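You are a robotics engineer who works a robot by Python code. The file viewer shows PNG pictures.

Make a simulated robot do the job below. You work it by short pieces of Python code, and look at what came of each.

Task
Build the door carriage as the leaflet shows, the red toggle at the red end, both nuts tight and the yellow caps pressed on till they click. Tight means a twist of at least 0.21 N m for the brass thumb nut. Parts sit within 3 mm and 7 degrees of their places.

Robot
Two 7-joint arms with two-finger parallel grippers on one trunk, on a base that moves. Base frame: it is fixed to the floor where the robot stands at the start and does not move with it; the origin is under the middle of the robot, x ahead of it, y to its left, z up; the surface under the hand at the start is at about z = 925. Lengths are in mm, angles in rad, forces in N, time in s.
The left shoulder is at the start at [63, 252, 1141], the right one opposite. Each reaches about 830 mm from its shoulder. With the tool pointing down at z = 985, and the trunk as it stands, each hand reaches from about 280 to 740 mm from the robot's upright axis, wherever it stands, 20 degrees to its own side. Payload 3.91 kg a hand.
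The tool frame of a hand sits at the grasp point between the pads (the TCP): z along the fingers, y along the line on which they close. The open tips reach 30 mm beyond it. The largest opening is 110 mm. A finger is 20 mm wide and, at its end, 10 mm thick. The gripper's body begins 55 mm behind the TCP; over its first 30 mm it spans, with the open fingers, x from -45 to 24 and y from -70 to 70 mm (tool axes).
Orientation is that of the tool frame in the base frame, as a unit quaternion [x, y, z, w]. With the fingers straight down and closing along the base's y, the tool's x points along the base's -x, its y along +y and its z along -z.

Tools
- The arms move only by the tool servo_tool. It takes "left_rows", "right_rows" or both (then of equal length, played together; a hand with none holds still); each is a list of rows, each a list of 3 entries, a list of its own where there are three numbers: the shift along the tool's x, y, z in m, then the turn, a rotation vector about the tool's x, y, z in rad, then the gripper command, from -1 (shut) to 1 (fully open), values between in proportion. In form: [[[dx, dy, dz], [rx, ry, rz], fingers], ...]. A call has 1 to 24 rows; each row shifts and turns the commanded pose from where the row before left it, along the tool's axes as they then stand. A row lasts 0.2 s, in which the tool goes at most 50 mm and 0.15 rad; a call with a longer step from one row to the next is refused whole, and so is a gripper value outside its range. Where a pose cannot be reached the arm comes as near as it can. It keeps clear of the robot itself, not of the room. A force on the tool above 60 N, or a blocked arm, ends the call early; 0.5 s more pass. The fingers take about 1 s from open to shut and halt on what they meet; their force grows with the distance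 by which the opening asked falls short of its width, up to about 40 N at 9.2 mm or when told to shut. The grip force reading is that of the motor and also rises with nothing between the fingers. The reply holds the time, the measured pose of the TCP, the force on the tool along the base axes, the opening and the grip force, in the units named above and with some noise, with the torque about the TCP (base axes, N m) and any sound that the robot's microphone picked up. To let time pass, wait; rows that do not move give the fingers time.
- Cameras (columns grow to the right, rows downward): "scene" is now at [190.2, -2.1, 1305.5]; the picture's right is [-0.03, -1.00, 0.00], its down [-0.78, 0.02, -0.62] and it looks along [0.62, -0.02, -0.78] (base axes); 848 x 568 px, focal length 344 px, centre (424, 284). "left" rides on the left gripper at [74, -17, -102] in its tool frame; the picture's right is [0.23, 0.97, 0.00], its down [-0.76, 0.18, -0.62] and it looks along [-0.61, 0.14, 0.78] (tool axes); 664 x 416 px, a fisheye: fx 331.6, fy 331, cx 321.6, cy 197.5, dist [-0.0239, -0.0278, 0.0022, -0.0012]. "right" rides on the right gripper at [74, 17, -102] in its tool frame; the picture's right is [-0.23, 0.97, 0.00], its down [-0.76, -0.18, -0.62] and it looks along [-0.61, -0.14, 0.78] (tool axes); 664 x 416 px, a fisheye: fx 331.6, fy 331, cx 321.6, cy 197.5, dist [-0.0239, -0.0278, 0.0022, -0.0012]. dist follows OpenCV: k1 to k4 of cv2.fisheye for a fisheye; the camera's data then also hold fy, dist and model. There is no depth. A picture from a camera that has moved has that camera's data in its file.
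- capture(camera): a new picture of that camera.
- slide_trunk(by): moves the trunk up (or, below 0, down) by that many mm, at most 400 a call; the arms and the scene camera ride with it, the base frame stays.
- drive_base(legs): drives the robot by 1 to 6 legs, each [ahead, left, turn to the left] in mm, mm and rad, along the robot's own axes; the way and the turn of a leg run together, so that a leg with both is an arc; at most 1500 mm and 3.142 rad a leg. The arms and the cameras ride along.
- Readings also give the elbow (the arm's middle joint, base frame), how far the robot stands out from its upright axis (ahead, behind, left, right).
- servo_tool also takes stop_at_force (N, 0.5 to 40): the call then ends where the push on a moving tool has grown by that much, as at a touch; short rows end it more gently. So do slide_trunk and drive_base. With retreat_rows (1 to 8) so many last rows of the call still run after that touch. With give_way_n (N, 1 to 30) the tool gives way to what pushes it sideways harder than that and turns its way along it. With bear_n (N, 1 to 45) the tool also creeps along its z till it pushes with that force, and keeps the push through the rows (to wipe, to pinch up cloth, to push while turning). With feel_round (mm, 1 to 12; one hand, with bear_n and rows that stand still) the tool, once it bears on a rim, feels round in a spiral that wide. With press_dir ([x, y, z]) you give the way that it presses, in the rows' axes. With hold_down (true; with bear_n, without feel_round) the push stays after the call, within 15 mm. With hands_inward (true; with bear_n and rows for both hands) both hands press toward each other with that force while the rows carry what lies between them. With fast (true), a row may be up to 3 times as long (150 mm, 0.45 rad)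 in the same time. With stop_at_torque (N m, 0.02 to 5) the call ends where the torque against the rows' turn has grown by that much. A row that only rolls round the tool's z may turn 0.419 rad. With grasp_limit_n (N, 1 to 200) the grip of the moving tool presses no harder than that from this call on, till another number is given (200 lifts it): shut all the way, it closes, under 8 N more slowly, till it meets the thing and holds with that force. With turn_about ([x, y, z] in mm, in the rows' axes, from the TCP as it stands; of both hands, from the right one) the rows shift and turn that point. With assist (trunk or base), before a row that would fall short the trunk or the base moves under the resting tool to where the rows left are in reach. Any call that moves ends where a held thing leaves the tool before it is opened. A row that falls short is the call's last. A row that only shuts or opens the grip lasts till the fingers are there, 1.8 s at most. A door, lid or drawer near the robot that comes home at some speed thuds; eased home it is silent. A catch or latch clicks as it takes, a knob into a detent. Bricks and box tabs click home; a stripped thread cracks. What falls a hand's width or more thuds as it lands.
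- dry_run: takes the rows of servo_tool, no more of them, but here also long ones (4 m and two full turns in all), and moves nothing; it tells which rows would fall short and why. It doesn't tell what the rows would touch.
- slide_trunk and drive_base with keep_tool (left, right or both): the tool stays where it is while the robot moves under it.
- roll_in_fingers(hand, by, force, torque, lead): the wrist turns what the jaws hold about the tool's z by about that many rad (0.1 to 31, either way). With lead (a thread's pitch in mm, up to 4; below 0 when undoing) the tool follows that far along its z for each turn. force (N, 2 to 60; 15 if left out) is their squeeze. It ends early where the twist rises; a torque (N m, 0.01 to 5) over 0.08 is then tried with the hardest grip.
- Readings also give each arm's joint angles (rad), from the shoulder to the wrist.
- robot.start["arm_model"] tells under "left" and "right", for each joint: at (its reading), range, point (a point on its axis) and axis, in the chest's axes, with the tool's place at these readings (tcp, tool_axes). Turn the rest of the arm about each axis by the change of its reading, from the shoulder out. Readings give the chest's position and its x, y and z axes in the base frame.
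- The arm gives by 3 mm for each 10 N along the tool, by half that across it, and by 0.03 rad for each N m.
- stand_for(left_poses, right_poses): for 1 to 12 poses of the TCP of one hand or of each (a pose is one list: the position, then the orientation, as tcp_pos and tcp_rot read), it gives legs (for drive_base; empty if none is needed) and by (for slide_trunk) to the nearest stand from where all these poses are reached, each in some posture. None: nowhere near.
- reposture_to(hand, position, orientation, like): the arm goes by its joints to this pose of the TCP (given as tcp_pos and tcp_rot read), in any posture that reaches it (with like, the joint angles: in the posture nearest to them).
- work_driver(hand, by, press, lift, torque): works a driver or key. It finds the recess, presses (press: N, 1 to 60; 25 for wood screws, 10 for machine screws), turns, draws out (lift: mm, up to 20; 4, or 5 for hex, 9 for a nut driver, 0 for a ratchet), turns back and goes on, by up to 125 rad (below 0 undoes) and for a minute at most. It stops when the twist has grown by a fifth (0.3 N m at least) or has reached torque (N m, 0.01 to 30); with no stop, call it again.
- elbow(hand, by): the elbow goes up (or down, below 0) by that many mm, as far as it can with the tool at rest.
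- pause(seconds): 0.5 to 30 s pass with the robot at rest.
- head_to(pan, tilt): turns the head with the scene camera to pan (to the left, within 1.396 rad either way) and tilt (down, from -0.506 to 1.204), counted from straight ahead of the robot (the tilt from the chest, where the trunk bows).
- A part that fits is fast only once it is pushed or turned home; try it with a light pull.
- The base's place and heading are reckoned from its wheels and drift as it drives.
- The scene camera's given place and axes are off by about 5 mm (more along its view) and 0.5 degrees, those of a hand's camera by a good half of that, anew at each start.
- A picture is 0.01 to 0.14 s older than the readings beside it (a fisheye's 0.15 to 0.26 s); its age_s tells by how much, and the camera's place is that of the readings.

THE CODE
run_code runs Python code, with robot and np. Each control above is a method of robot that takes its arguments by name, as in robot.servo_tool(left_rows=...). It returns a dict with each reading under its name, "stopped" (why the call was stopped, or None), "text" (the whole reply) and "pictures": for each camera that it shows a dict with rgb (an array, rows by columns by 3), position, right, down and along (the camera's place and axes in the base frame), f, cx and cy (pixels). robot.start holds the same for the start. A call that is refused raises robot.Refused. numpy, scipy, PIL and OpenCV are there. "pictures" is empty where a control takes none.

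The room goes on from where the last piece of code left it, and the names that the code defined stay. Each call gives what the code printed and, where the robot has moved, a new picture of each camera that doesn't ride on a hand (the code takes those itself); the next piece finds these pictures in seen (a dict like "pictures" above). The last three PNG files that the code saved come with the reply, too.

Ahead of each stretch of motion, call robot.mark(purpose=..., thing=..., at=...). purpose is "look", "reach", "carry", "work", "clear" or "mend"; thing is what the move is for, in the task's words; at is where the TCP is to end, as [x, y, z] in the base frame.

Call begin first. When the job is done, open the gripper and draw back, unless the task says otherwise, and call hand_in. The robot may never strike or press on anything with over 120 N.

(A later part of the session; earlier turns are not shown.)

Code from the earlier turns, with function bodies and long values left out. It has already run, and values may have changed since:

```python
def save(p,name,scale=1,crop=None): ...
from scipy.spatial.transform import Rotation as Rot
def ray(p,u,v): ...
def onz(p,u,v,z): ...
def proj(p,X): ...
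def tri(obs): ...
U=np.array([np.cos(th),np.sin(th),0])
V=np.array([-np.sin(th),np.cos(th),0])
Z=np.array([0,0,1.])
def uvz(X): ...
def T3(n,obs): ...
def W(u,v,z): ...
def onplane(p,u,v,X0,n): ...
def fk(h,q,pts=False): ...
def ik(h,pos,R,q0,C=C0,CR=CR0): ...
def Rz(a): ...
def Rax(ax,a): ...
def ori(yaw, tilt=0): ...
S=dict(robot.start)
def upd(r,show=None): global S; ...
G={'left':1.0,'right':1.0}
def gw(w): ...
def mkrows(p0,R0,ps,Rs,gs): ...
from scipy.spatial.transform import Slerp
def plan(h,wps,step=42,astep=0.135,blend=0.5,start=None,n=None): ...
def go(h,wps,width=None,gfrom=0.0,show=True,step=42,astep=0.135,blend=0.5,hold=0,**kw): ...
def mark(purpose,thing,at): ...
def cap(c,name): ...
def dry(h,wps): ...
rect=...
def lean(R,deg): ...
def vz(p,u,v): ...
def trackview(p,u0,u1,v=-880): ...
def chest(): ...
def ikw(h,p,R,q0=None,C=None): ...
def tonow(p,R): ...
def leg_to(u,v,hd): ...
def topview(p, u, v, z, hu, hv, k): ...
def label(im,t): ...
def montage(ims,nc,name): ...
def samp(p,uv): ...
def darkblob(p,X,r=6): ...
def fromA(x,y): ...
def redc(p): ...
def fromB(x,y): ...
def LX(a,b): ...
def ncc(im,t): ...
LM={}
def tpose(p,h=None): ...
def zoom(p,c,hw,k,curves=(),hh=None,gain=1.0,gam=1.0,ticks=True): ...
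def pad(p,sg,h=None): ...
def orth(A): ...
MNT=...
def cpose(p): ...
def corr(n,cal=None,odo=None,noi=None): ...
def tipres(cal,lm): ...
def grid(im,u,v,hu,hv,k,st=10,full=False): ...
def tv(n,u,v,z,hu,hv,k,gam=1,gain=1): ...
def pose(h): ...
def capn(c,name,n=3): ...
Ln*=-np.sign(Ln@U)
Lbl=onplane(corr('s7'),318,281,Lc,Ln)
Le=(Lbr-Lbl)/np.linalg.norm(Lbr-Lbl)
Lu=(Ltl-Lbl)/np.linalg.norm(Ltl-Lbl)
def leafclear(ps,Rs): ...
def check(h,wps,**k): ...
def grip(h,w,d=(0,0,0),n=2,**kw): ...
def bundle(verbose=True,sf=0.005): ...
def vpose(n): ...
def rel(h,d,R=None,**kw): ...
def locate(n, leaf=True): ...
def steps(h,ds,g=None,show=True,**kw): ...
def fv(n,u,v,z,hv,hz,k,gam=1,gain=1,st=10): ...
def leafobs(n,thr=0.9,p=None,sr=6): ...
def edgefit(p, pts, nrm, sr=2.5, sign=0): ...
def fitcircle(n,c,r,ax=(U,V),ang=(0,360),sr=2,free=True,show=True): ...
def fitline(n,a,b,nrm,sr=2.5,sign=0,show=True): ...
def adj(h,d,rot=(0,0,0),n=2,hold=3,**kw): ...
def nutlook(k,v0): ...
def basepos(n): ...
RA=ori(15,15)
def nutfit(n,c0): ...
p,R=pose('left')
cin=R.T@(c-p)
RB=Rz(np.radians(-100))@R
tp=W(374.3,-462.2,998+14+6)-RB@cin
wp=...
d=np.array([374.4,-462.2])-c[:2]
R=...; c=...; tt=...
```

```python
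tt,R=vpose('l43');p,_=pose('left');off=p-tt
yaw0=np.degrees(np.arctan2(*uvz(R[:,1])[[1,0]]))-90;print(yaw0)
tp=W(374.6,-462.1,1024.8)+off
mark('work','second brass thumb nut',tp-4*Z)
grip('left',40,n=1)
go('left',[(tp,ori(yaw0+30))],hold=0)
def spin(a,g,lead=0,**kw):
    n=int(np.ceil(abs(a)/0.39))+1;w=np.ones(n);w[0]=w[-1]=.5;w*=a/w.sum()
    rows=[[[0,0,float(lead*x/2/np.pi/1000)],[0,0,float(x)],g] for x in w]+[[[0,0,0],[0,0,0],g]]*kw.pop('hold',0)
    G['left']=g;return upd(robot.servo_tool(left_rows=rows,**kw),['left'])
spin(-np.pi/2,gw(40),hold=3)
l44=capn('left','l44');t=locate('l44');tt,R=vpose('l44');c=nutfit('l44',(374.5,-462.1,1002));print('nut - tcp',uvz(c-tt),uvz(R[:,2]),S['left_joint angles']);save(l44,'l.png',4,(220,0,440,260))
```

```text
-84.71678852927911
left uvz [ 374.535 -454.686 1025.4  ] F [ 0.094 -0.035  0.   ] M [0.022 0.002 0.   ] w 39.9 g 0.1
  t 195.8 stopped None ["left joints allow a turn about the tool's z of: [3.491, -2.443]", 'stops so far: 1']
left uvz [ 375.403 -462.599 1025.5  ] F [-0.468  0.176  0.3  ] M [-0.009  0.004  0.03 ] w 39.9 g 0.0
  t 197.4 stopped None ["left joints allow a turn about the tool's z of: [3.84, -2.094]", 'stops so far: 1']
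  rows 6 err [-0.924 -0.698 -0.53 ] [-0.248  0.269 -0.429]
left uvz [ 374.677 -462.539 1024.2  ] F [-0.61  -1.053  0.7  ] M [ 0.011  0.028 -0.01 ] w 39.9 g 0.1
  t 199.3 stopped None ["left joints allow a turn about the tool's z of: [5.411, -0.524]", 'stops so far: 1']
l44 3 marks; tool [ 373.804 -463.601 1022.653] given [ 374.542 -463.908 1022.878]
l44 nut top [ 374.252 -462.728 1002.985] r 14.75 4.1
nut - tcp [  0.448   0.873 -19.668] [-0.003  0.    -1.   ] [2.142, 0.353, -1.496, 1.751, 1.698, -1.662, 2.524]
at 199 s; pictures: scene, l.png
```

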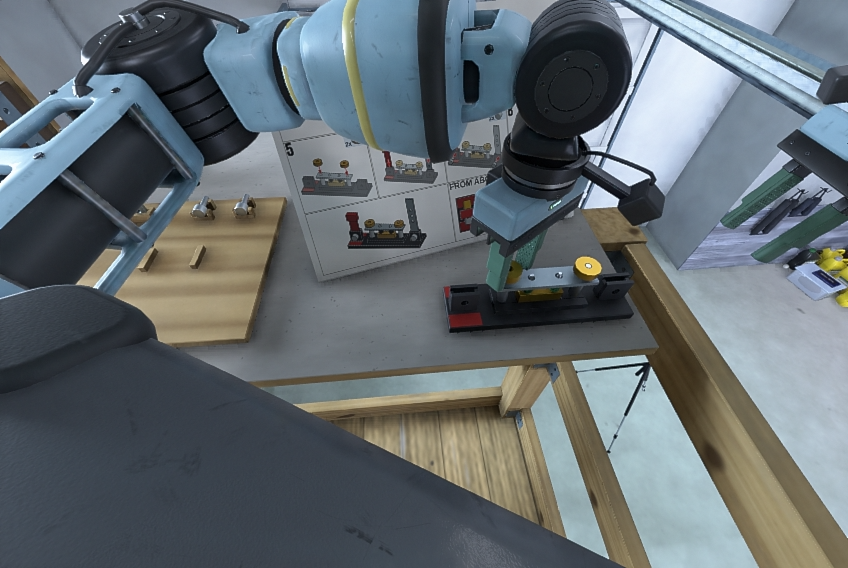

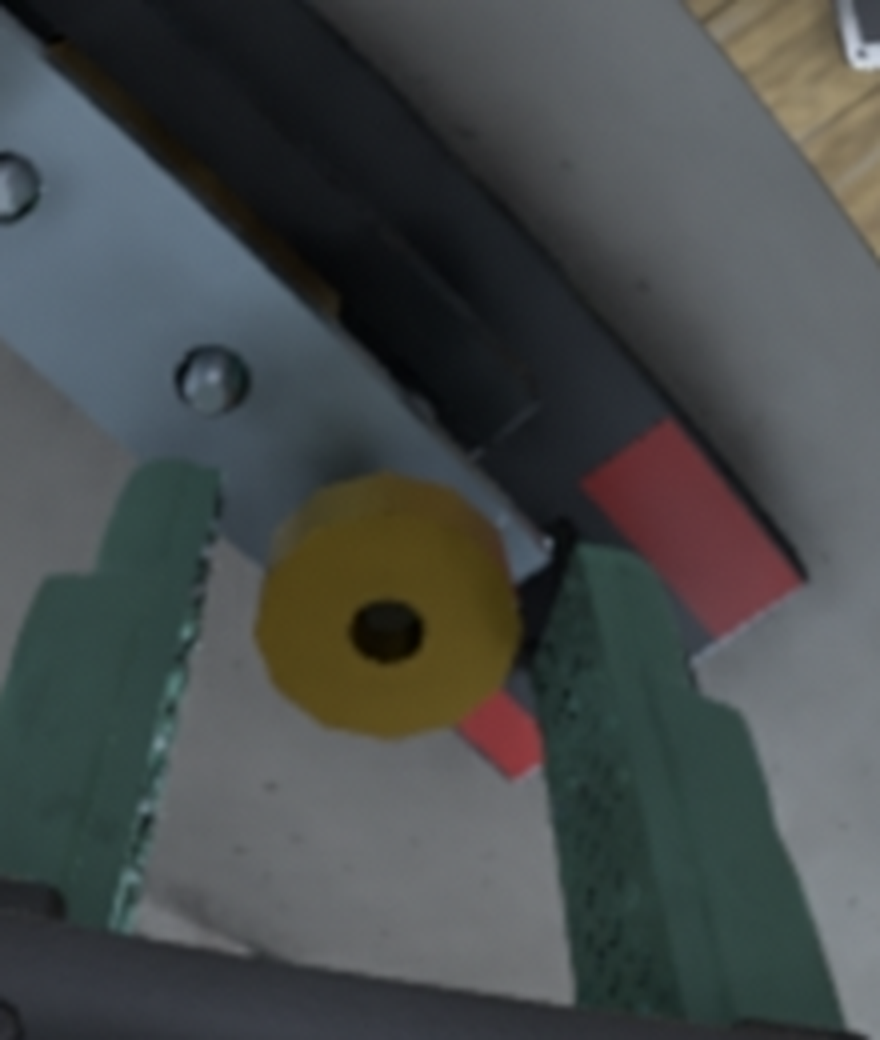

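```python
grip('left',0,(0.4,0.7,2),n=1,grasp_limit_n=15)
A300=np.radians(300);tot=0
for i in range(3):
    r=spin(A300,-1,bear_n=3,stop_at_torque=0.12) if i==0 else spin(A300,-1,lead=1.25,stop_at_torque=0.12)
    if r['stopped']: break
    tot+=A300
    grip('left',38,n=1)
    r=spin(-A300,gw(38),hold=3 if i==2 else 0)
    if r['stopped']: break
    if i<2: grip('left',0,n=1)
l45=capn('left','l45');s45=capn('scene','s45');t=locate('l45');tt,R=vpose('l45');c=nutfit('l45',(374.5,-462.1,999.5));print('nut - tcp',uvz(c-tt),uvz(R[:,2]),S['left_joint angles']);save(l45,'l.png',4,(220,0,440,260));basepos('s45')
```

```text
left uvz [ 376.258 -461.745 1025.4  ] F [-2.001  0.646  1.3  ] M [-0.001  0.054  0.02 ] w 28.3 g 12.4
  t 201.0 stopped None ["left joints allow a turn about the tool's z of: [5.411, -0.524]", 'stops so far: 1']
left uvz [ 376.001 -461.862 1024.2  ] F [0.399 0.491 3.2  ] M [ 0.056 -0.021  0.04 ] w 28.3 g 11.8
  t 205.1 stopped None ["left joints allow a turn about the tool's z of: [0.175, -5.585]", 'stops so far: 1']
left uvz [ 375.708 -462.073 1023.9  ] F [-0.865  0.539  0.5  ] M [ 0.025 -0.02  -0.01 ] w 38.2 g 0.0
  t 205.7 stopped None ["left joints allow a turn about the tool's z of: [0.175, -5.585]", 'stops so far: 1']
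left uvz [ 375.801 -462.108 1023.7  ] F [-0.106 -0.281  0.2  ] M [-0.025  0.02   0.02 ] w 38.2 g 0.0
  t 209.1 stopped None ["left joints allow a turn about the tool's z of: [5.411, -0.524]", 'stops so far: 1']
left uvz [ 375.404 -461.744 1023.8  ] F [0.552 1.181 0.3  ] M [ 0.016  0.015 -0.04 ] w 29.1 g 12.0
  t 210.8 stopped None ["left joints allow a turn about the tool's z of: [5.411, -0.524]", 'stops so far: 1']
left uvz [ 375.333 -461.932 1022.8  ] F [-2.55   1.174 -0.3  ] M [-0.009  0.089  0.   ] w 29.0 g 12.4
  t 214.3 stopped None ["left joints allow a turn about the tool's z of: [0.175, -5.76]", 'stops so far: 1']
left uvz [ 378.445 -463.317 1023.1  ] F [-0.176 -0.468 -0.4  ] M [ 0.032 -0.001  0.02 ] w 38.0 g 0.0
  t 214.9 stopped None ["left joints allow a turn about the tool's z of: [0.175, -5.76]", 'stops so far: 1']
left uvz [ 376.574 -461.758 1022.6  ] F [-0.667 -0.069  0.3  ] M [-0.026 -0.012 -0.03 ] w 38.0 g 0.2
  t 218.4 stopped None ["left joints allow a turn about the tool's z of: [5.411, -0.524]", 'stops so far: 1']
left uvz [ 376.668 -461.793 1022.9  ] F [0.199 0.246 0.3  ] M [0.005 0.041 0.01 ] w 29.1 g 11.8
  t 219.7 stopped None ["left joints allow a turn about the tool's z of: [5.411, -0.524]", 'stops so far: 1']
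left uvz [ 376.2   -461.617 1021.1  ] F [-0.246  0.199  3.2  ] M [ 0.037 -0.014  0.02 ] w 29.1 g 12.2
  t 223.1 stopped None ["left joints allow a turn about the tool's z of: [0.175, -5.76]", 'stops so far: 1']
left uvz [ 375.86  -462.237 1020.5  ] F [ 0.773  0.35  -0.3  ] M [-0.004 -0.009  0.   ] w 38.4 g 0.0
  t 223.9 stopped None ["left joints allow a turn about the tool's z of: [0.175, -5.76]", 'stops so far: 1']
left uvz [ 375.18  -462.622 1021.4  ] F [-0.56   1.066  0.   ] M [ 0.028 -0.011  0.03 ] w 38.4 g 0.1
  t 227.6 stopped None ["left joints allow a turn about the tool's z of: [5.411, -0.524]", 'stops so far: 1']
l45 2 marks; tool [ 375.502 -462.315 1019.762] given [ 375.844 -462.864 1019.945]
l45 nut top [ 375.036 -462.603  999.558] r 14.64 4.15
nut - tcp [ -0.466  -0.288 -20.204] [-0.005 -0.003 -1.   ] [2.208, 0.36, -1.59, 1.756, 1.749, -1.578, 2.506]
base front edge u 334.22 334.79 red edge v -432.81
at 228 s; pictures: scene, l.png
```

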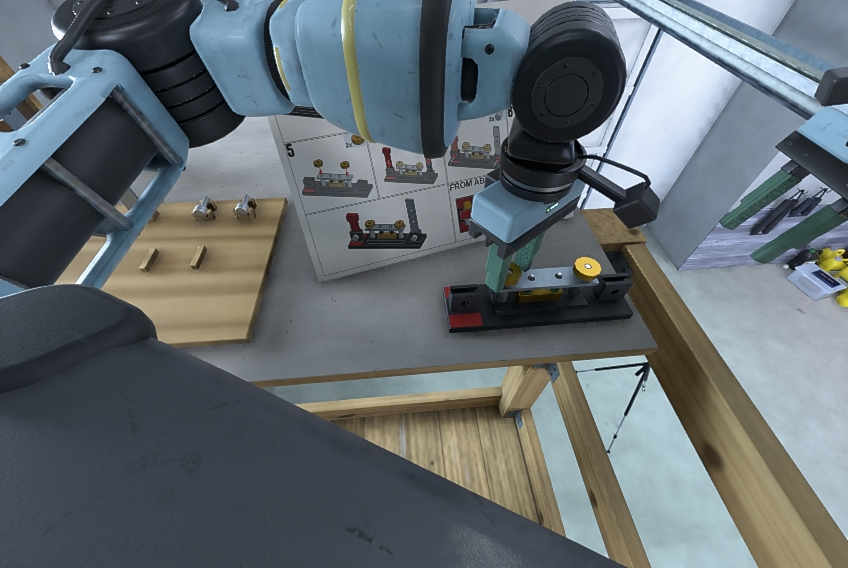

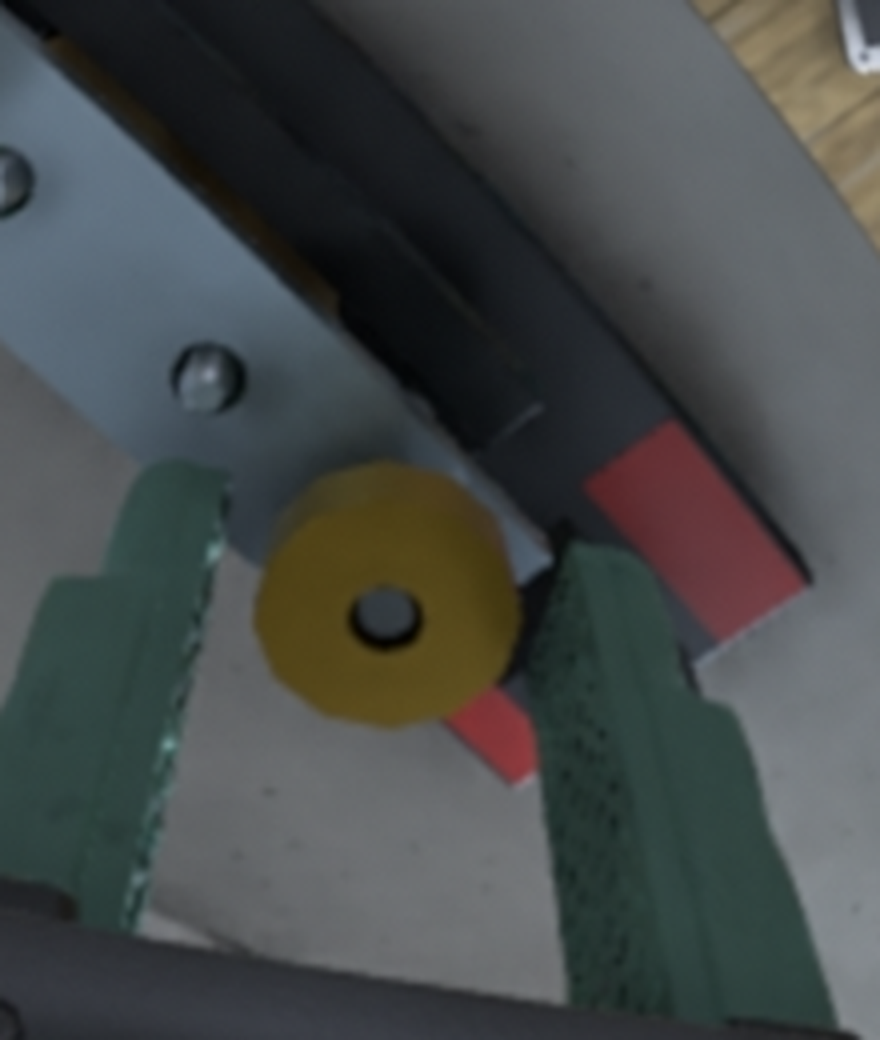

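```python
grip('left',0,(-0.3,-0.2,1.8),n=1)
r=spin(A300,-1,lead=1.2,stop_at_torque=0.12)
if not r['stopped']:
    grip('left',38,n=1);spin(-A300,gw(38));grip('left',0,n=1)
    r=spin(3.4,-1,lead=1.2,stop_at_torque=0.12)
    if not r['stopped']:
        r=upd(robot.servo_tool(left_rows=[[[0,0,.000014],[0,0,.07],-1]]*22,stop_at_torque=0.12,grasp_limit_n=200),['left'])
print(S['left_joint angles'])
l46=capn('left','l46');s46=capn('scene','s46');save(l46,'l.png',4,(220,0,440,260));basepos('s46')
```

```text
left uvz [ 375.79  -461.569 1023.1  ] F [-0.068  1.522  0.4  ] M [ 0.037 -0.014  0.03 ] w 28.3 g 12.2
  t 229.1 stopped None ["left joints allow a turn about the tool's z of: [5.411, -0.524]", 'stops so far: 1']
left uvz [ 375.801 -462.108 1022.6  ] F [-0.358  3.875  0.6  ] M [0.174 0.009 0.02 ] w 28.2 g 11.9
  t 232.5 stopped None ["left joints allow a turn about the tool's z of: [0.175, -5.76]", 'stops so far: 1']
left uvz [ 375.789 -462.424 1022.8  ] F [-0.093  0.89   0.6  ] M [ 0.054  0.001 -0.01 ] w 38.3 g 0.1
  t 233.2 stopped None ["left joints allow a turn about the tool's z of: [0.175, -5.76]", 'stops so far: 1']
left uvz [ 375.39  -463.769 1021.6  ] F [ 0.363  0.397 -0.2  ] M [ 0.028 -0.011  0.   ] w 38.3 g 0.0
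  t 236.5 stopped None ["left joints allow a turn about the tool's z of: [5.411, -0.524]", 'stops so far: 1']
left uvz [ 375.205 -461.99  1021.6  ] F [-0.407  1.756 -0.9  ] M [0.029 0.021 0.01 ] w 29.1 g 11.6
  t 237.8 stopped None ["left joints allow a turn about the tool's z of: [5.411, -0.524]", 'stops so far: 1']
left uvz [ 375.579 -462.131 1021.6  ] F [-0.198  0.609  2.9  ] M [ 0.05  -0.008  0.03 ] w 28.6 g 11.8
  t 240.3 stopped None ["left joints allow a turn about the tool's z of: [2.094, -3.84]", 'stops so far: 1']
left uvz [ 374.725 -462.13  1020.1  ] F [-0.057  0.983 -1.4  ] M [-0.07  -0.016 -0.13 ] w 28.2 g 38.7
  t 244.2 stopped stopped in row 16 (left hand): the torque grew by the amount asked; the commanded pose is now the measured one ["left joints allow a turn about the tool's z of: [1.047, -4.887]", 'stops so far: 1', 'stopped in row 16 (left hand): the torque grew by the amount asked; the commanded pose is now the measured one']
[2.063, 0.349, -1.414, 1.754, 1.641, -1.73, -1.944]
base front edge u 334.22 334.89 red edge v -432.83
at 244 s; pictures: scene, l.png
```

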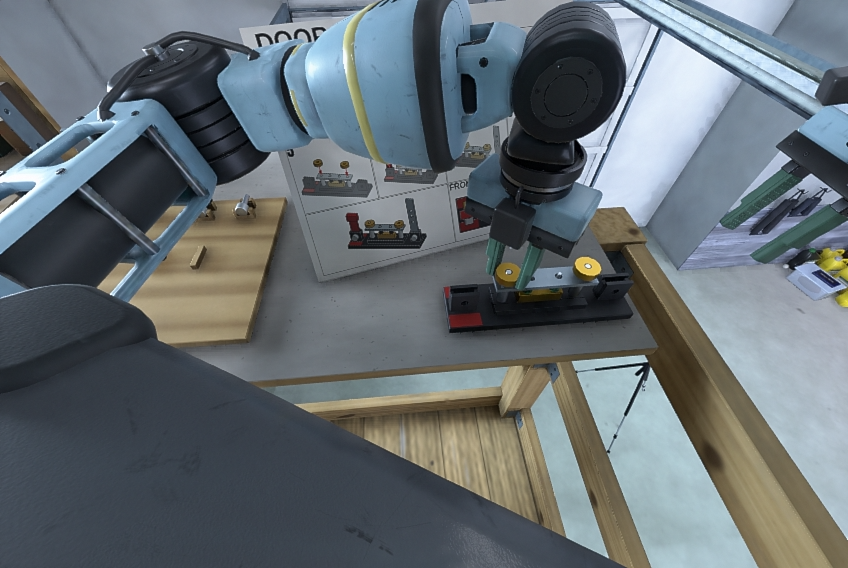

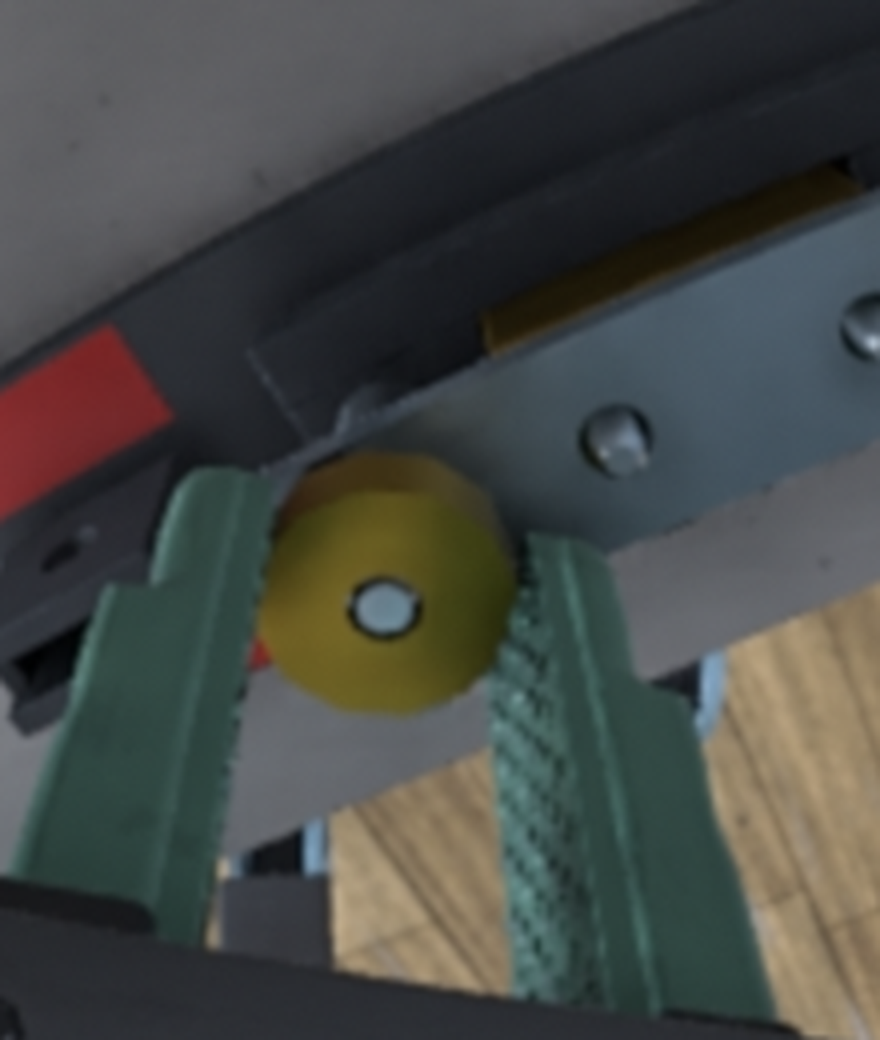

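```python
a=.025
for i in range(10):
    r=upd(robot.servo_tool(left_rows=[[[0,0,0],[0,0,a],-1]]+[[[0,0,0],[0,0,0],-1]]*1));m=uvz(S['left_moment']);print(m,uvz(S['left_force']),S['left_width'],S['left_joint angles'][6],[x for x in r['text'].split('\n') if 'sound' in x or 'heard' in x])
    if m[2]>0.295: break
    a=float(np.clip((0.32-m[2])/3.5,.012,.05))
s47=capn('scene','s47');basepos('s47')
montage([tv(n,374.5,-413,z,22,25,9,.6,1.4) for n,z in(('l20',969),('l21',969),('s39',969),('s3',969),('s2',969),('l41',969))]+[tv(n,374.5,-606,969,22,25,9,.6,1.4) for n in('l36','s22','s3')],3,'a.png')
montage([tv(n,592,155,1026,22,25,9) for n in('s1','s2','l5')]+[tv(n,592,76,1085,22,25,9) for n in('s1','s7','l1')]+[fv(n,588.5,76,1030,25,22,9) for n in('s1','l5','l29')],3,'b.png')
```

```text
[-0.049  0.04   0.15 ] [ 0.492  0.456 -0.2  ] 28.2 -1.96 []
[0.033 0.03  0.21 ] [ 0.068 -1.522  0.   ] 28.2 -2.009 []
[ 0.028 -0.011  0.19 ] [-0.258 -0.117  0.8  ] 28.2 -2.039 []
[ 0.015 -0.016  0.23 ] [-0.093  0.89  -1.1  ] 28.2 -2.075 []
[0.   0.   0.29] [-0.373  0.995 -0.2  ] 28.2 -2.101 []
[0.016 0.015 0.29 ] [-0.667 -0.069 -0.8  ] 28.2 -2.112 []
[ 0.03  -0.033  0.32 ] [-0.26  -1.826  0.   ] 27.8 -2.124 []
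base front edge u 334.20 335.00 red edge v -432.82
at 248 s; pictures: scene, a.png, b.png
```

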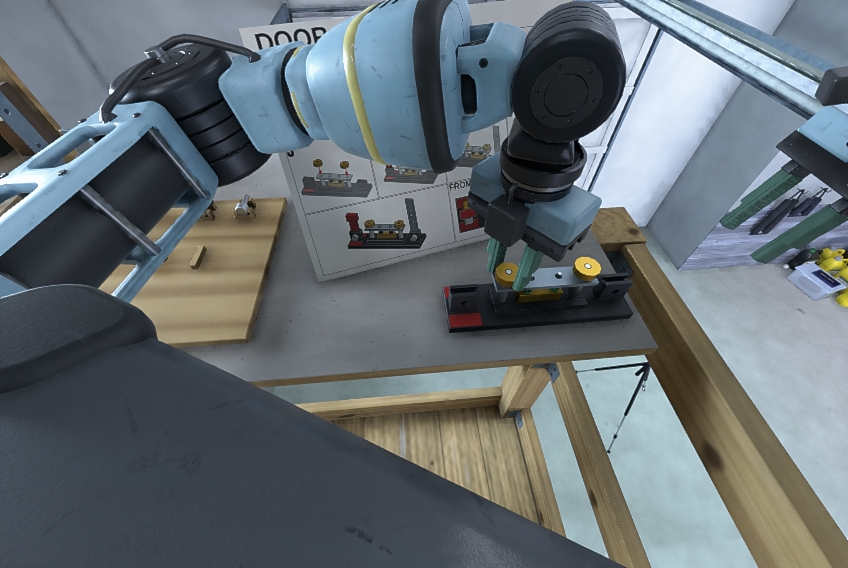

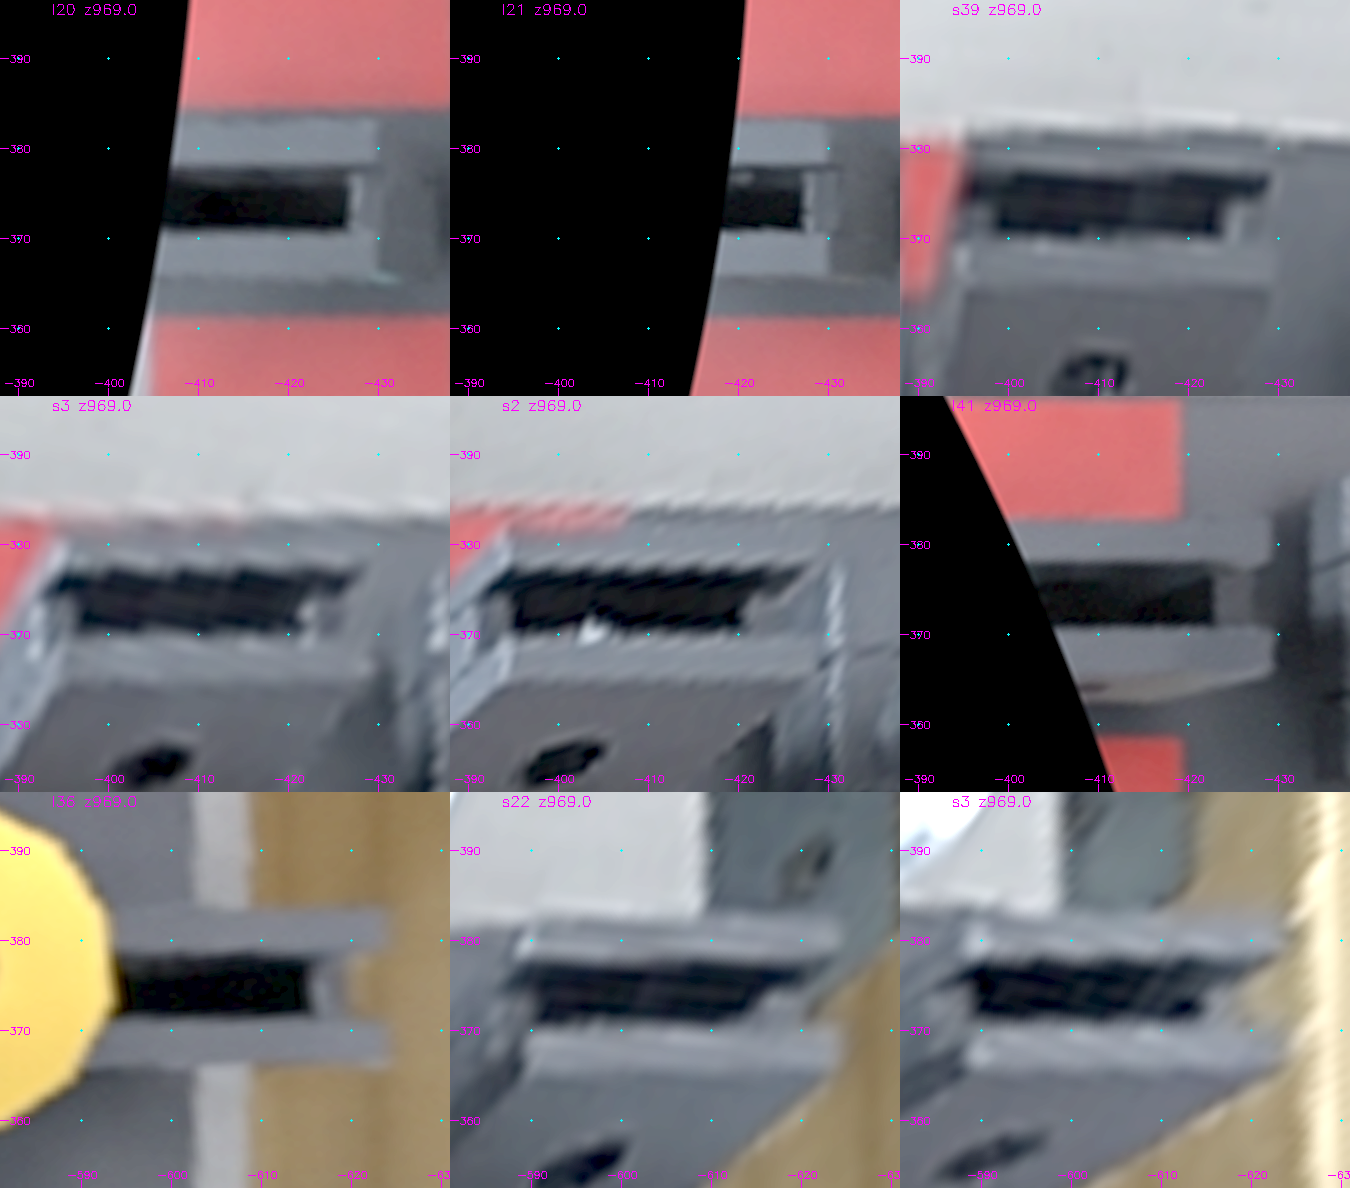

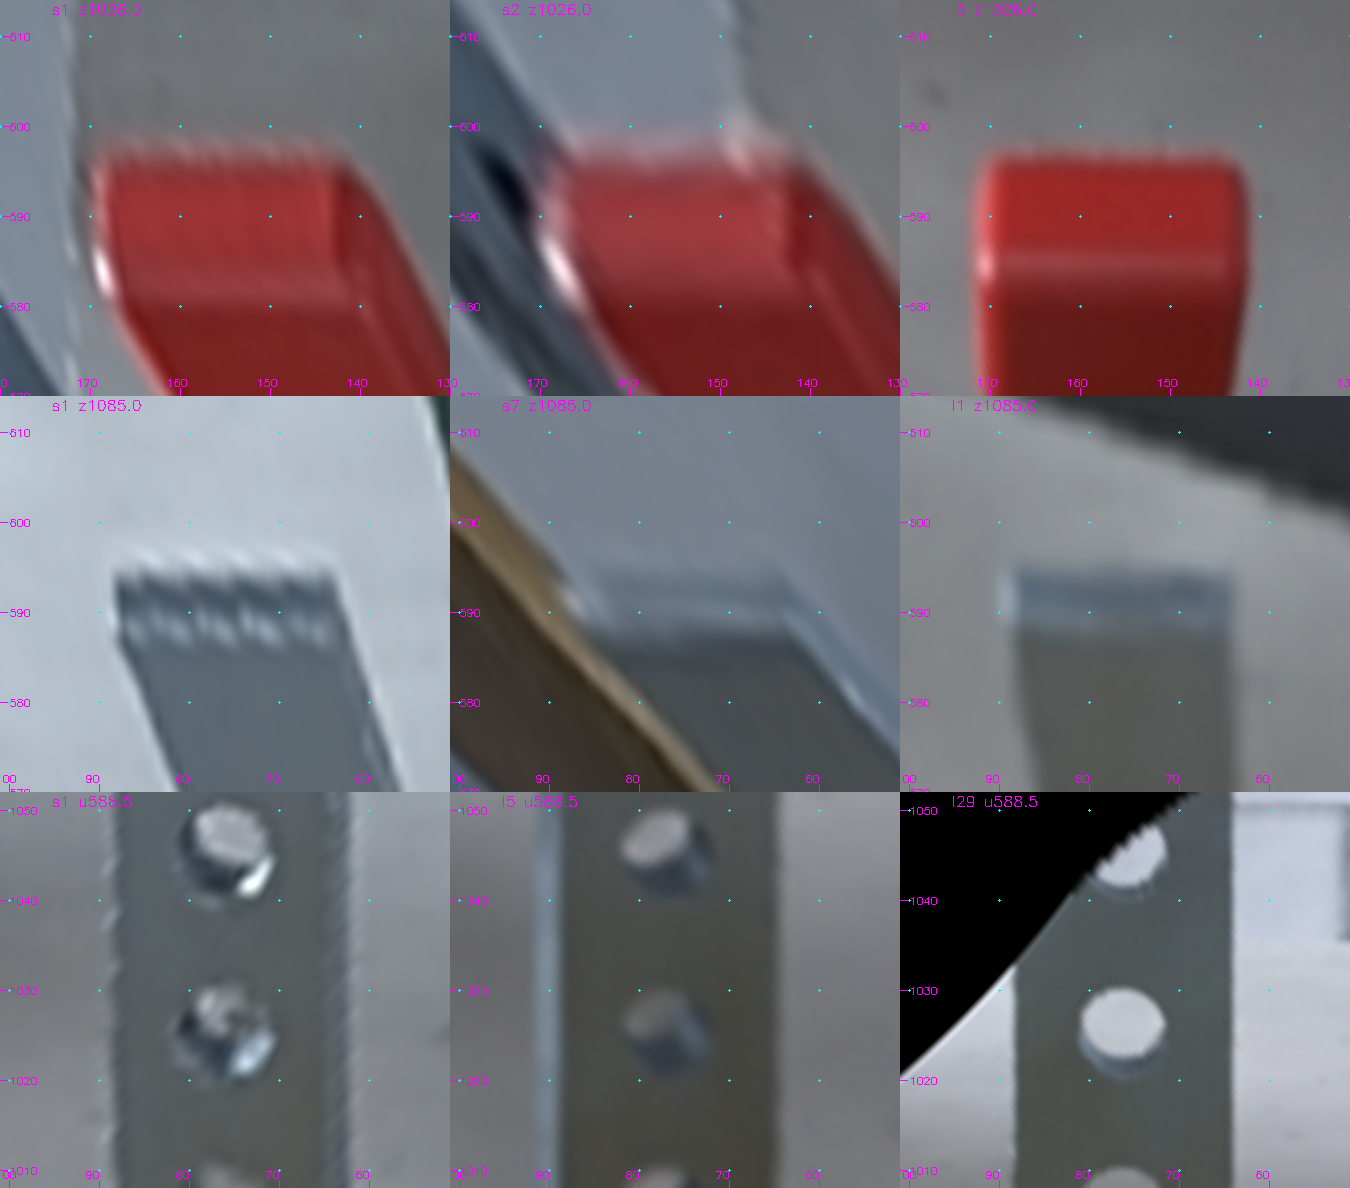

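```python
mark('clear','second brass thumb nut',pose('left')[0])
grip('left',40,n=1)
p,R=pose('left');yw=np.degrees(np.arctan2(*uvz(R[:,1])[[1,0]]))-90;print(yw)
RT=ori(-90,20);tp=W(591.7,76.1,1032)-15*RT[:,2]
wp=[(p+34*Z,Rz(.1)@R),(W(385,-330,1062),ori(-185)),(W(420,-150,1075),ori(-140,8)),(W(500,70,1080),ori(-103,17)),(W(585,128,1085),RT),(W(591.7,108,1070),RT),(tp,RT)]
print(ikw('left',tp,RT),ikw('left',tp+40*Z,RT))
check('left',wp)
p0,R0,ps,Rs=plan('left',wp)
for a,b in list(zip(ps,Rs))[-10:]: print(uvz(a+30*b[:,2]))
tq=W(375,-608.2,1032+38)-15*RT[:,2]
print(dry('left',[(W(420,-150,1075),ori(-140,8)),(tp,RT),(tp+30*Z,RT),(W(480,20,1085),RT),(W(420,-130,1095),RT),(W(400,-350,1115),RT),(tq+33*Z,RT),(tq,RT)]))
```

```text
left uvz [ 374.889 -461.978 1020.1  ] F [-1.089 -0.338 -0.6  ] M [ 0.015 -0.016 -0.01 ] w 39.8 g 0.1
  t 248.6 stopped None ["left joints allow a turn about the tool's z of: [0.873, -5.585]", 'stops so far: 1']
-232.04352252994693
(array([ 2.09 ,  1.621, -1.38 ,  1.407,  1.864, -1.712, -1.222]), np.float64(0.0), array([ 297.,  200., 1150.]), array([ 592.,  146., 1225.])) (array([ 2.15 ,  1.581, -1.309,  1.365,  1.835, -1.835, -1.191]), np.float64(0.0), array([ 307.,  194., 1154.]), array([ 592.,  146., 1265.]))
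24 rows; leaflet 44 every row is in reach
[ 441.793  -85.769 1047.097]
[ 455.725  -48.899 1048.124]
[ 469.774  -12.003 1049.173]
[ 484.052   24.846 1050.247]
[ 502.424   58.694 1051.549]
[ 532.571   83.634 1053.482]
[ 565.576  103.629 1054.598]
[ 587.161  100.664 1044.228]
[ 591.227   81.647 1027.307]
[ 591.7     70.97  1017.905]
every row is in reach
at 249 s; pictures: scene
```

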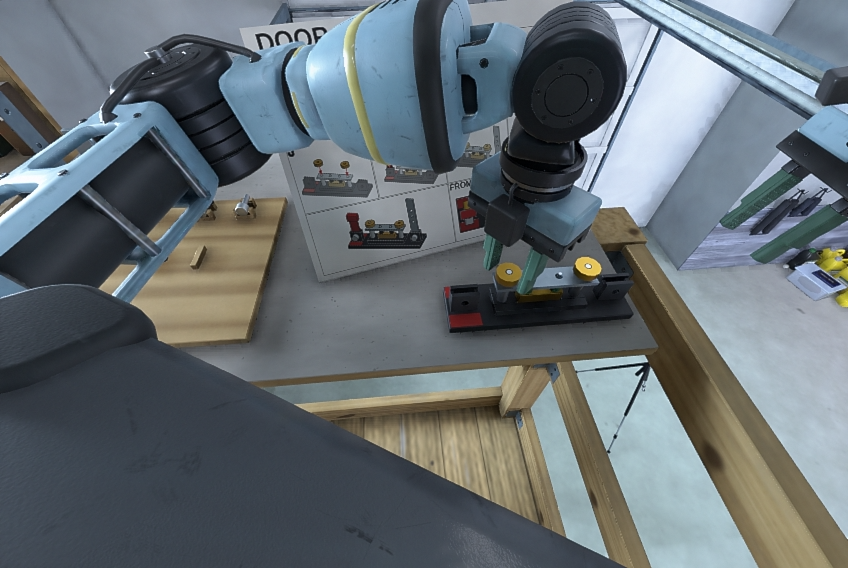

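```python
def boxpts(x,y,z,st=7):
    g=[np.linspace(a,b,max(2,int(abs(b-a)/st)+1)) for a,b in(x,y,z)];X=np.array(np.meshgrid(*g,indexing='ij'));m=np.ones(X.shape[1:],bool);m[1:-1,1:-1,1:-1]=False
    return X[:,m].T
def handcloud(w,h='left'):
    C={}
    C['finger']=np.vstack([boxpts((-10,10),(s*w/2,s*(w/2+t_)),z,5) for s in(-1,1) for t_,z in((10,(5,30)),(15,(-55,5)))])
    C['body']=np.vstack([boxpts((-45,24),(-70,70),(-85,-55)),boxpts((-48,30),(-70,70),(-110,-85))])
    o,A=MNT[h];C['cam']=o+boxpts((-18,18),(-18,18),(-34,3))@A.T
    C['wrist']=np.array([[r*np.cos(a),r*np.sin(a),z] for a in np.arange(20)*np.pi/10 for r,z in((42,-120),(42,-140),(58,-165),(62,-190),(58,-215),(35,-238))])
    return C
OB={'arm':((588.7,594.7),(64,88),(937,1085)),'toggle':((583,598),(141,171),(937,1026)),'tray':((345,622),(-137,192),(900,937)),'table':((292,740),(-640,260),(900,926)),
'base':((341,408),(-630,-391),(926,936)),'stack':((359,390),(-574,-447),(936,998)),'clevL':((365.5,383),(-430,-394.5),(936,968.5)),'clevR':((366,384),(-626,-590.5),(936,968.5)),'cap2':((445,463),(150,170),(937,958)),'cap1':((366,385),(17,36),(937,958)),'pins':((572,615),(-102,-7),(937,968))}
def clear(ps,Rs,w,h='left',skip=(),extra=None,thr=25):
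    C=handcloud(w,h);res={};M=np.stack([U,V,Z])
    if extra is not None: C['held']=extra
    tt=np.arange(len(ps));ti=np.linspace(0,len(ps)-1,4*len(ps))
    if len(ps)>1: ps=np.stack([np.interp(ti,tt,np.array(ps)[:,k]) for k in range(3)],1);Rs=Slerp(tt,Rot.from_matrix(np.array(Rs)))(ti).as_matrix()
    for i,(p,R) in enumerate(zip(ps,Rs)):
        for cn,c in C.items():
            Xw=p+c@R.T;X=Xw@M.T
            ds={on:np.linalg.norm(np.maximum(0,np.maximum(np.array(b)[:,0]-X,X-np.array(b)[:,1])),axis=1).min() for on,b in OB.items() if on not in skip}
            Y=Xw-Lbl;a=Y@Le;b=Y@Lu;c_=Y@Ln;out=np.hypot(np.maximum(0,np.maximum(-a,a-425)),np.maximum(0,b-305));ds['leaflet']=np.where(out>0,np.hypot(out,np.maximum(c_,0)),c_).min()
            for on,d in ds.items():
                if d<res.get((cn,on),(thr,))[0]: res[cn,on]=(round(float(d),1),round(float(ti[i]),1))
    print('  clearances',{'-'.join(k):v for k,v in sorted(res.items(),key=lambda kv:kv[1])});return res
def check2(h,wp,w,skip=(),extra=None,**k):
    p0,R0,ps,Rs=plan(h,wp,**k);res=clear([p0]+list(ps),[R0]+list(Rs),w,h,skip,extra)
    ix=np.unique(np.linspace(0,len(ps)-1,min(24,len(ps))).round().astype(int))
    t=robot.dry_run(**{h+'_rows':mkrows(p0,R0,ps[ix],Rs[ix],[G[h]]*24)})['text'];print(' ',len(ps),'rows',t[:300]);return 'short' not in t,res
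wp=[(p+34*Z,Rz(.1)@R),(W(385,-330,1062),ori(-185)),(W(420,-150,1075),ori(-140,8)),(W(500,100,1082),ori(-103,17)),(W(592,150,1088),RT),(W(591.7,108,1070),RT),(tp,RT)]
ok,res=check2('left',wp,36,step=46,astep=.145)
if ok and res.get(('finger','arm'),(99,))[0]>10:
    mark('reach','steel arm',tp)
    go('left',wp,width=36,gfrom=.2,step=46,astep=.145);upd(robot.pause(seconds=0.5))
    l48=capn('left','l48');s48=capn('scene','s48');t=locate('l48',False);save(l48,'l.png',2)
```

```text
clearances {'finger-stack': (0.0, 0.0), 'finger-arm': (14.7, 21.5), 'body-arm': (16.1, 23.0), 'finger-clevL': (23.0, 0.0)}
  23 rows every row is in reach
left uvz [ 590.095   82.514 1046.3  ] F [-0.491  0.399  0.3  ] M [-0.007 -0.019  0.   ] w 35.9 g 0.0
  t 253.6 stopped None ["left joints allow a turn about the tool's z of: [1.745, -4.189]", 'stops so far: 1']
  rows 23 err [-0.373  0.887 -1.335] [ 0.16  -0.152 -0.213]
l48 0 marks; tool [ 591.355   82.424 1044.907] given [ 591.355   82.424 1044.907]
at 254 s; pictures: scene, l.png
```

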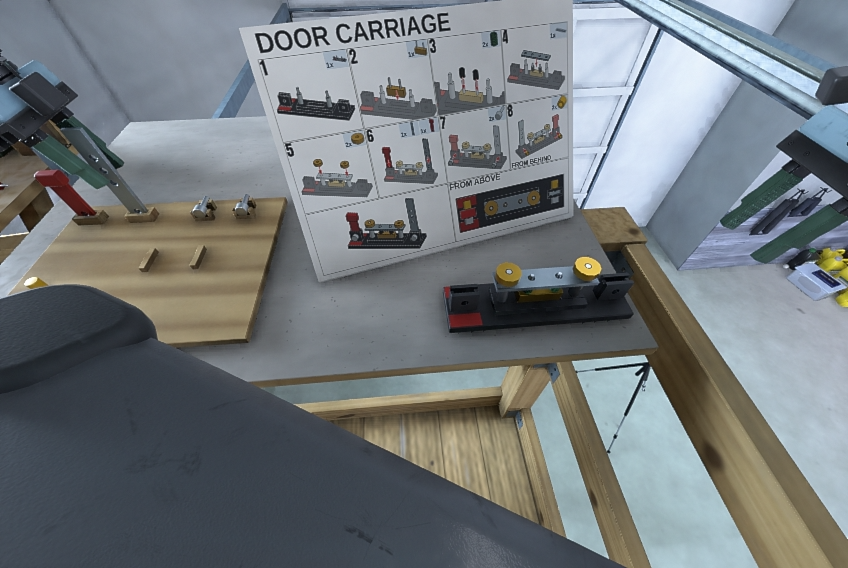

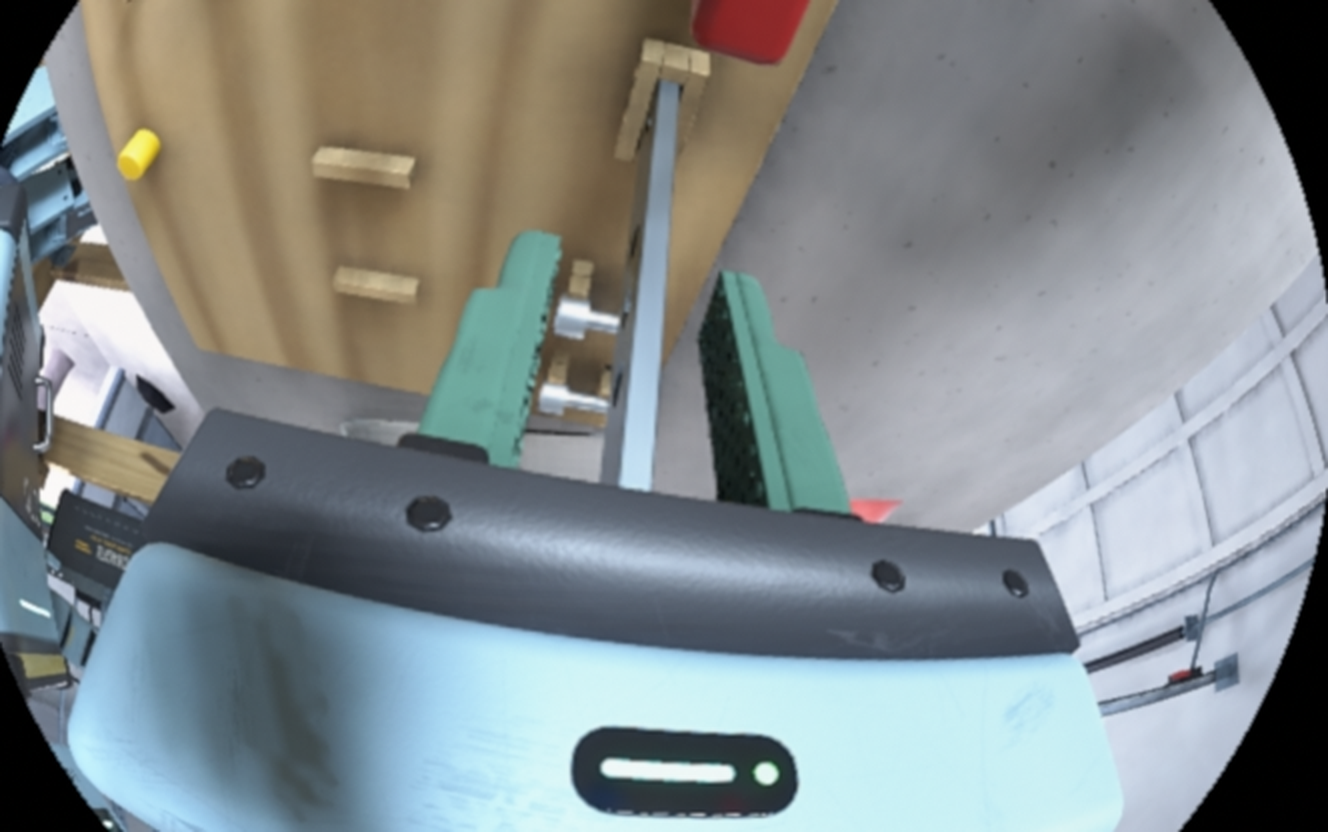

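```python
def sv(n,u,v,z,hu,hz,k,gam=1,gain=1,st=10):
    # seen from the right: left = +u
    im=rect(corr(n),W(u+hu,v,z+hz),-U,-Z,2*hu,2*hz,k);im=np.clip(255*(im/255.)**gam*gain,0,255).astype(np.uint8)
    return label(grid(im,z,u,hz,hu,k,st),'      %s v%.1f'%(n,v))
A,B=fitline('l48',(590,88.3,965),(590,88.3,1055),(1,0,0),sr=2,sign=1);C,D=fitline('l48',(596,88.3,965),(596,88.3,1055),(1,0,0),sr=2.5)
mid=(A+C)/2*.25+(B+D)/2*.75;print(mid,t)
du=mid[0]-t[0]+.25
if abs(du)<4:
    grip('left',0,(du,-0.8,0.5),n=3)
    l49=capn('left','l49');s49=capn('scene','s49');t49=locate('l49',False)
    A,B=fitline('l49',(t49[0]-3,88.3,965),(t49[0]-3,88.3,1010),(1,0,0),sr=2,sign=1);C,D=fitline('l49',(t49[0]+3,88.3,965),(t49[0]+3,88.3,1010),(1,0,0),sr=2.5)
    montage([sv('l48',592,88.3,1005,25,75,6),sv('l49',592,88.3,1005,25,75,6),fv('s48',589,76,1005,25,75,6),fv('s49',589,76,1005,25,75,6)],4,'a.png')
```

```text
l48 line [590.21  88.3  965.  ] [ 590.43   88.3  1055.  ] res 0.04
l48 line [595.66  88.3  965.  ] [ 595.68   88.3  1055.  ] res 0.05
[ 593.026   88.3   1032.5  ] [ 591.355   82.424 1044.907]
left uvz [ 593.557   81.211 1046.7  ] F [-0.68 -1.24  0.3 ] M [-0.02  -0.025 -0.01 ] w 6.0 g 40.0
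  t 255.4 stopped None ["left joints allow a turn about the tool's z of: [1.745, -4.189]", 'stops so far: 1']
l49 0 marks; tool [ 592.36    83.463 1045.665] given [ 592.36    83.463 1045.665]
l49 line [589.61  88.3  965.  ] [ 589.73   88.3  1010.  ] res 0.04
l49 line [595.33  88.3  965.  ] [ 595.    88.3 1010. ] res 0.07
at 255 s; pictures: scene, a.png
```

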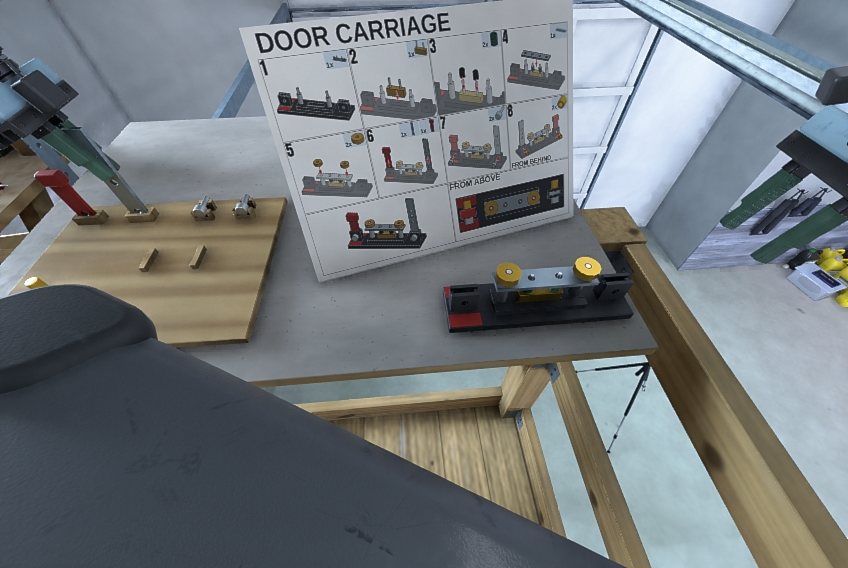

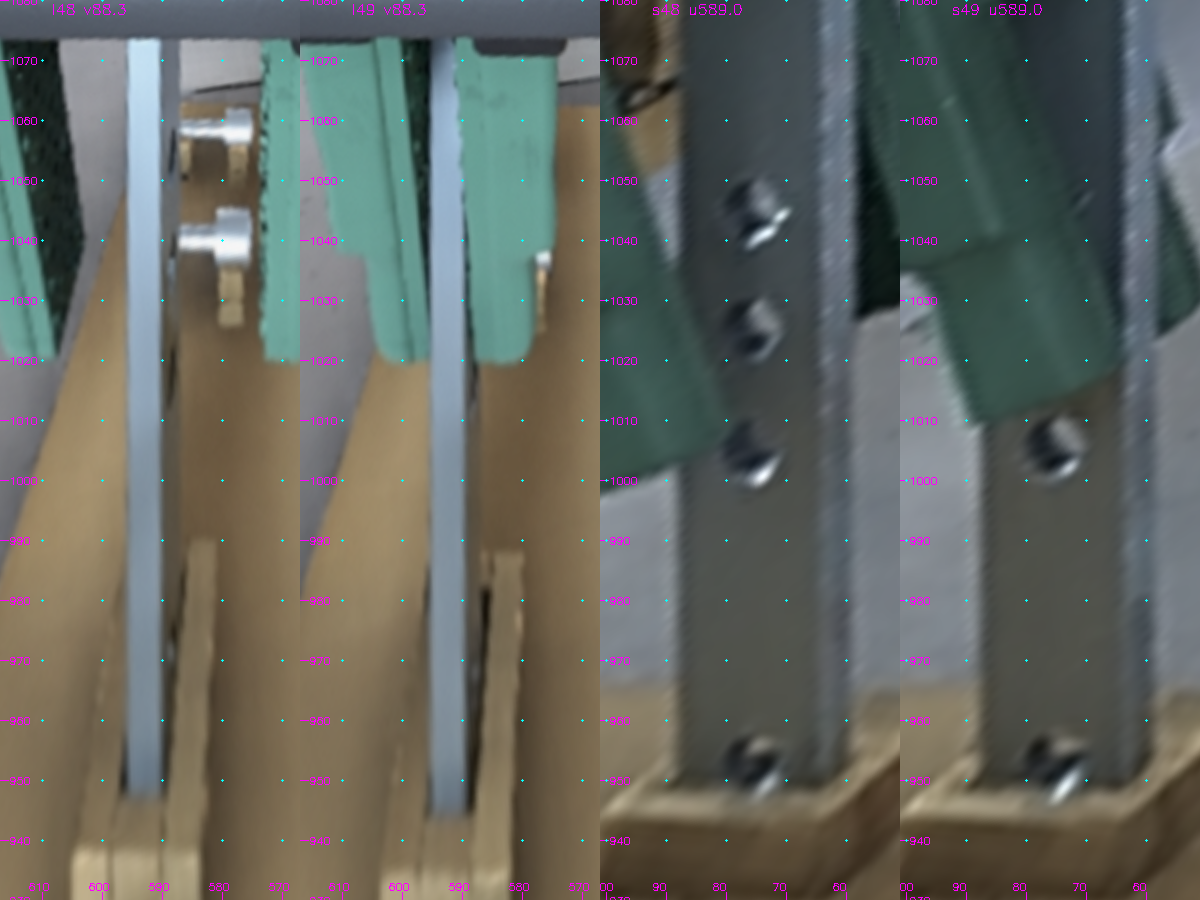

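```python
p,R=pose('left')
held=(np.array([W(*x) for x in boxpts((589.4,595.4),(64,88),(937,1085))])-p)@R
tq=W(375,-608.2+6.3,1084)
wp=[(p+22*Z,None),(p+48*Z,None),(W(480,15,1098),RT),(W(415,-140,1106),RT),(W(392,-350,1120),RT),(W(378,-540,1120),RT),(tq+37*Z,RT),(tq,RT)]
ok,res=check2('left',wp,6,skip=('arm',),extra=held,blend=.3)
if ok and res.get(('held','stack'),(99,))[0]>6:
    mark('carry','steel arm',tq)
    go('left',wp,blend=.3);upd(robot.pause(seconds=0.5))
    l50=capn('left','l50');s50=capn('scene','s50');t=locate('l50');save(l50,'l.png',2)
    montage([sv('l50',375,t[1]+5.7,1010,25,60,7,.7,1.2),fv('s50',t[0]-3,-608,1010,30,60,7,.7,1.2),tv('s50',375,-608,968,60,30,7,.7,1.2)],3,'a.png')
```

```text
clearances {'held-tray': (0.0, 0.0), 'held-clevR': (6.8, 22.0), 'held-table': (11.0, 0.0), 'held-stack': (12.7, 19.6)}
  22 rows every row is in reach
left uvz [ 379.571 -604.247 1087.9  ] F [ 0.456 -0.492 -1.7  ] M [ 0.009 -0.004  0.04 ] w 6.0 g 40.0
  t 260.4 stopped None ["left joints allow a turn about the tool's z of: [3.142, -2.793]", 'stops so far: 1']
  rows 22 err [ 4.408 -3.006  2.845] [-0.174  0.258  0.36 ]
l50 3 marks; tool [ 378.775 -605.086 1086.771] given [ 379.606 -604.768 1086.899]
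at 261 s; pictures: scene, l.png, a.png
```

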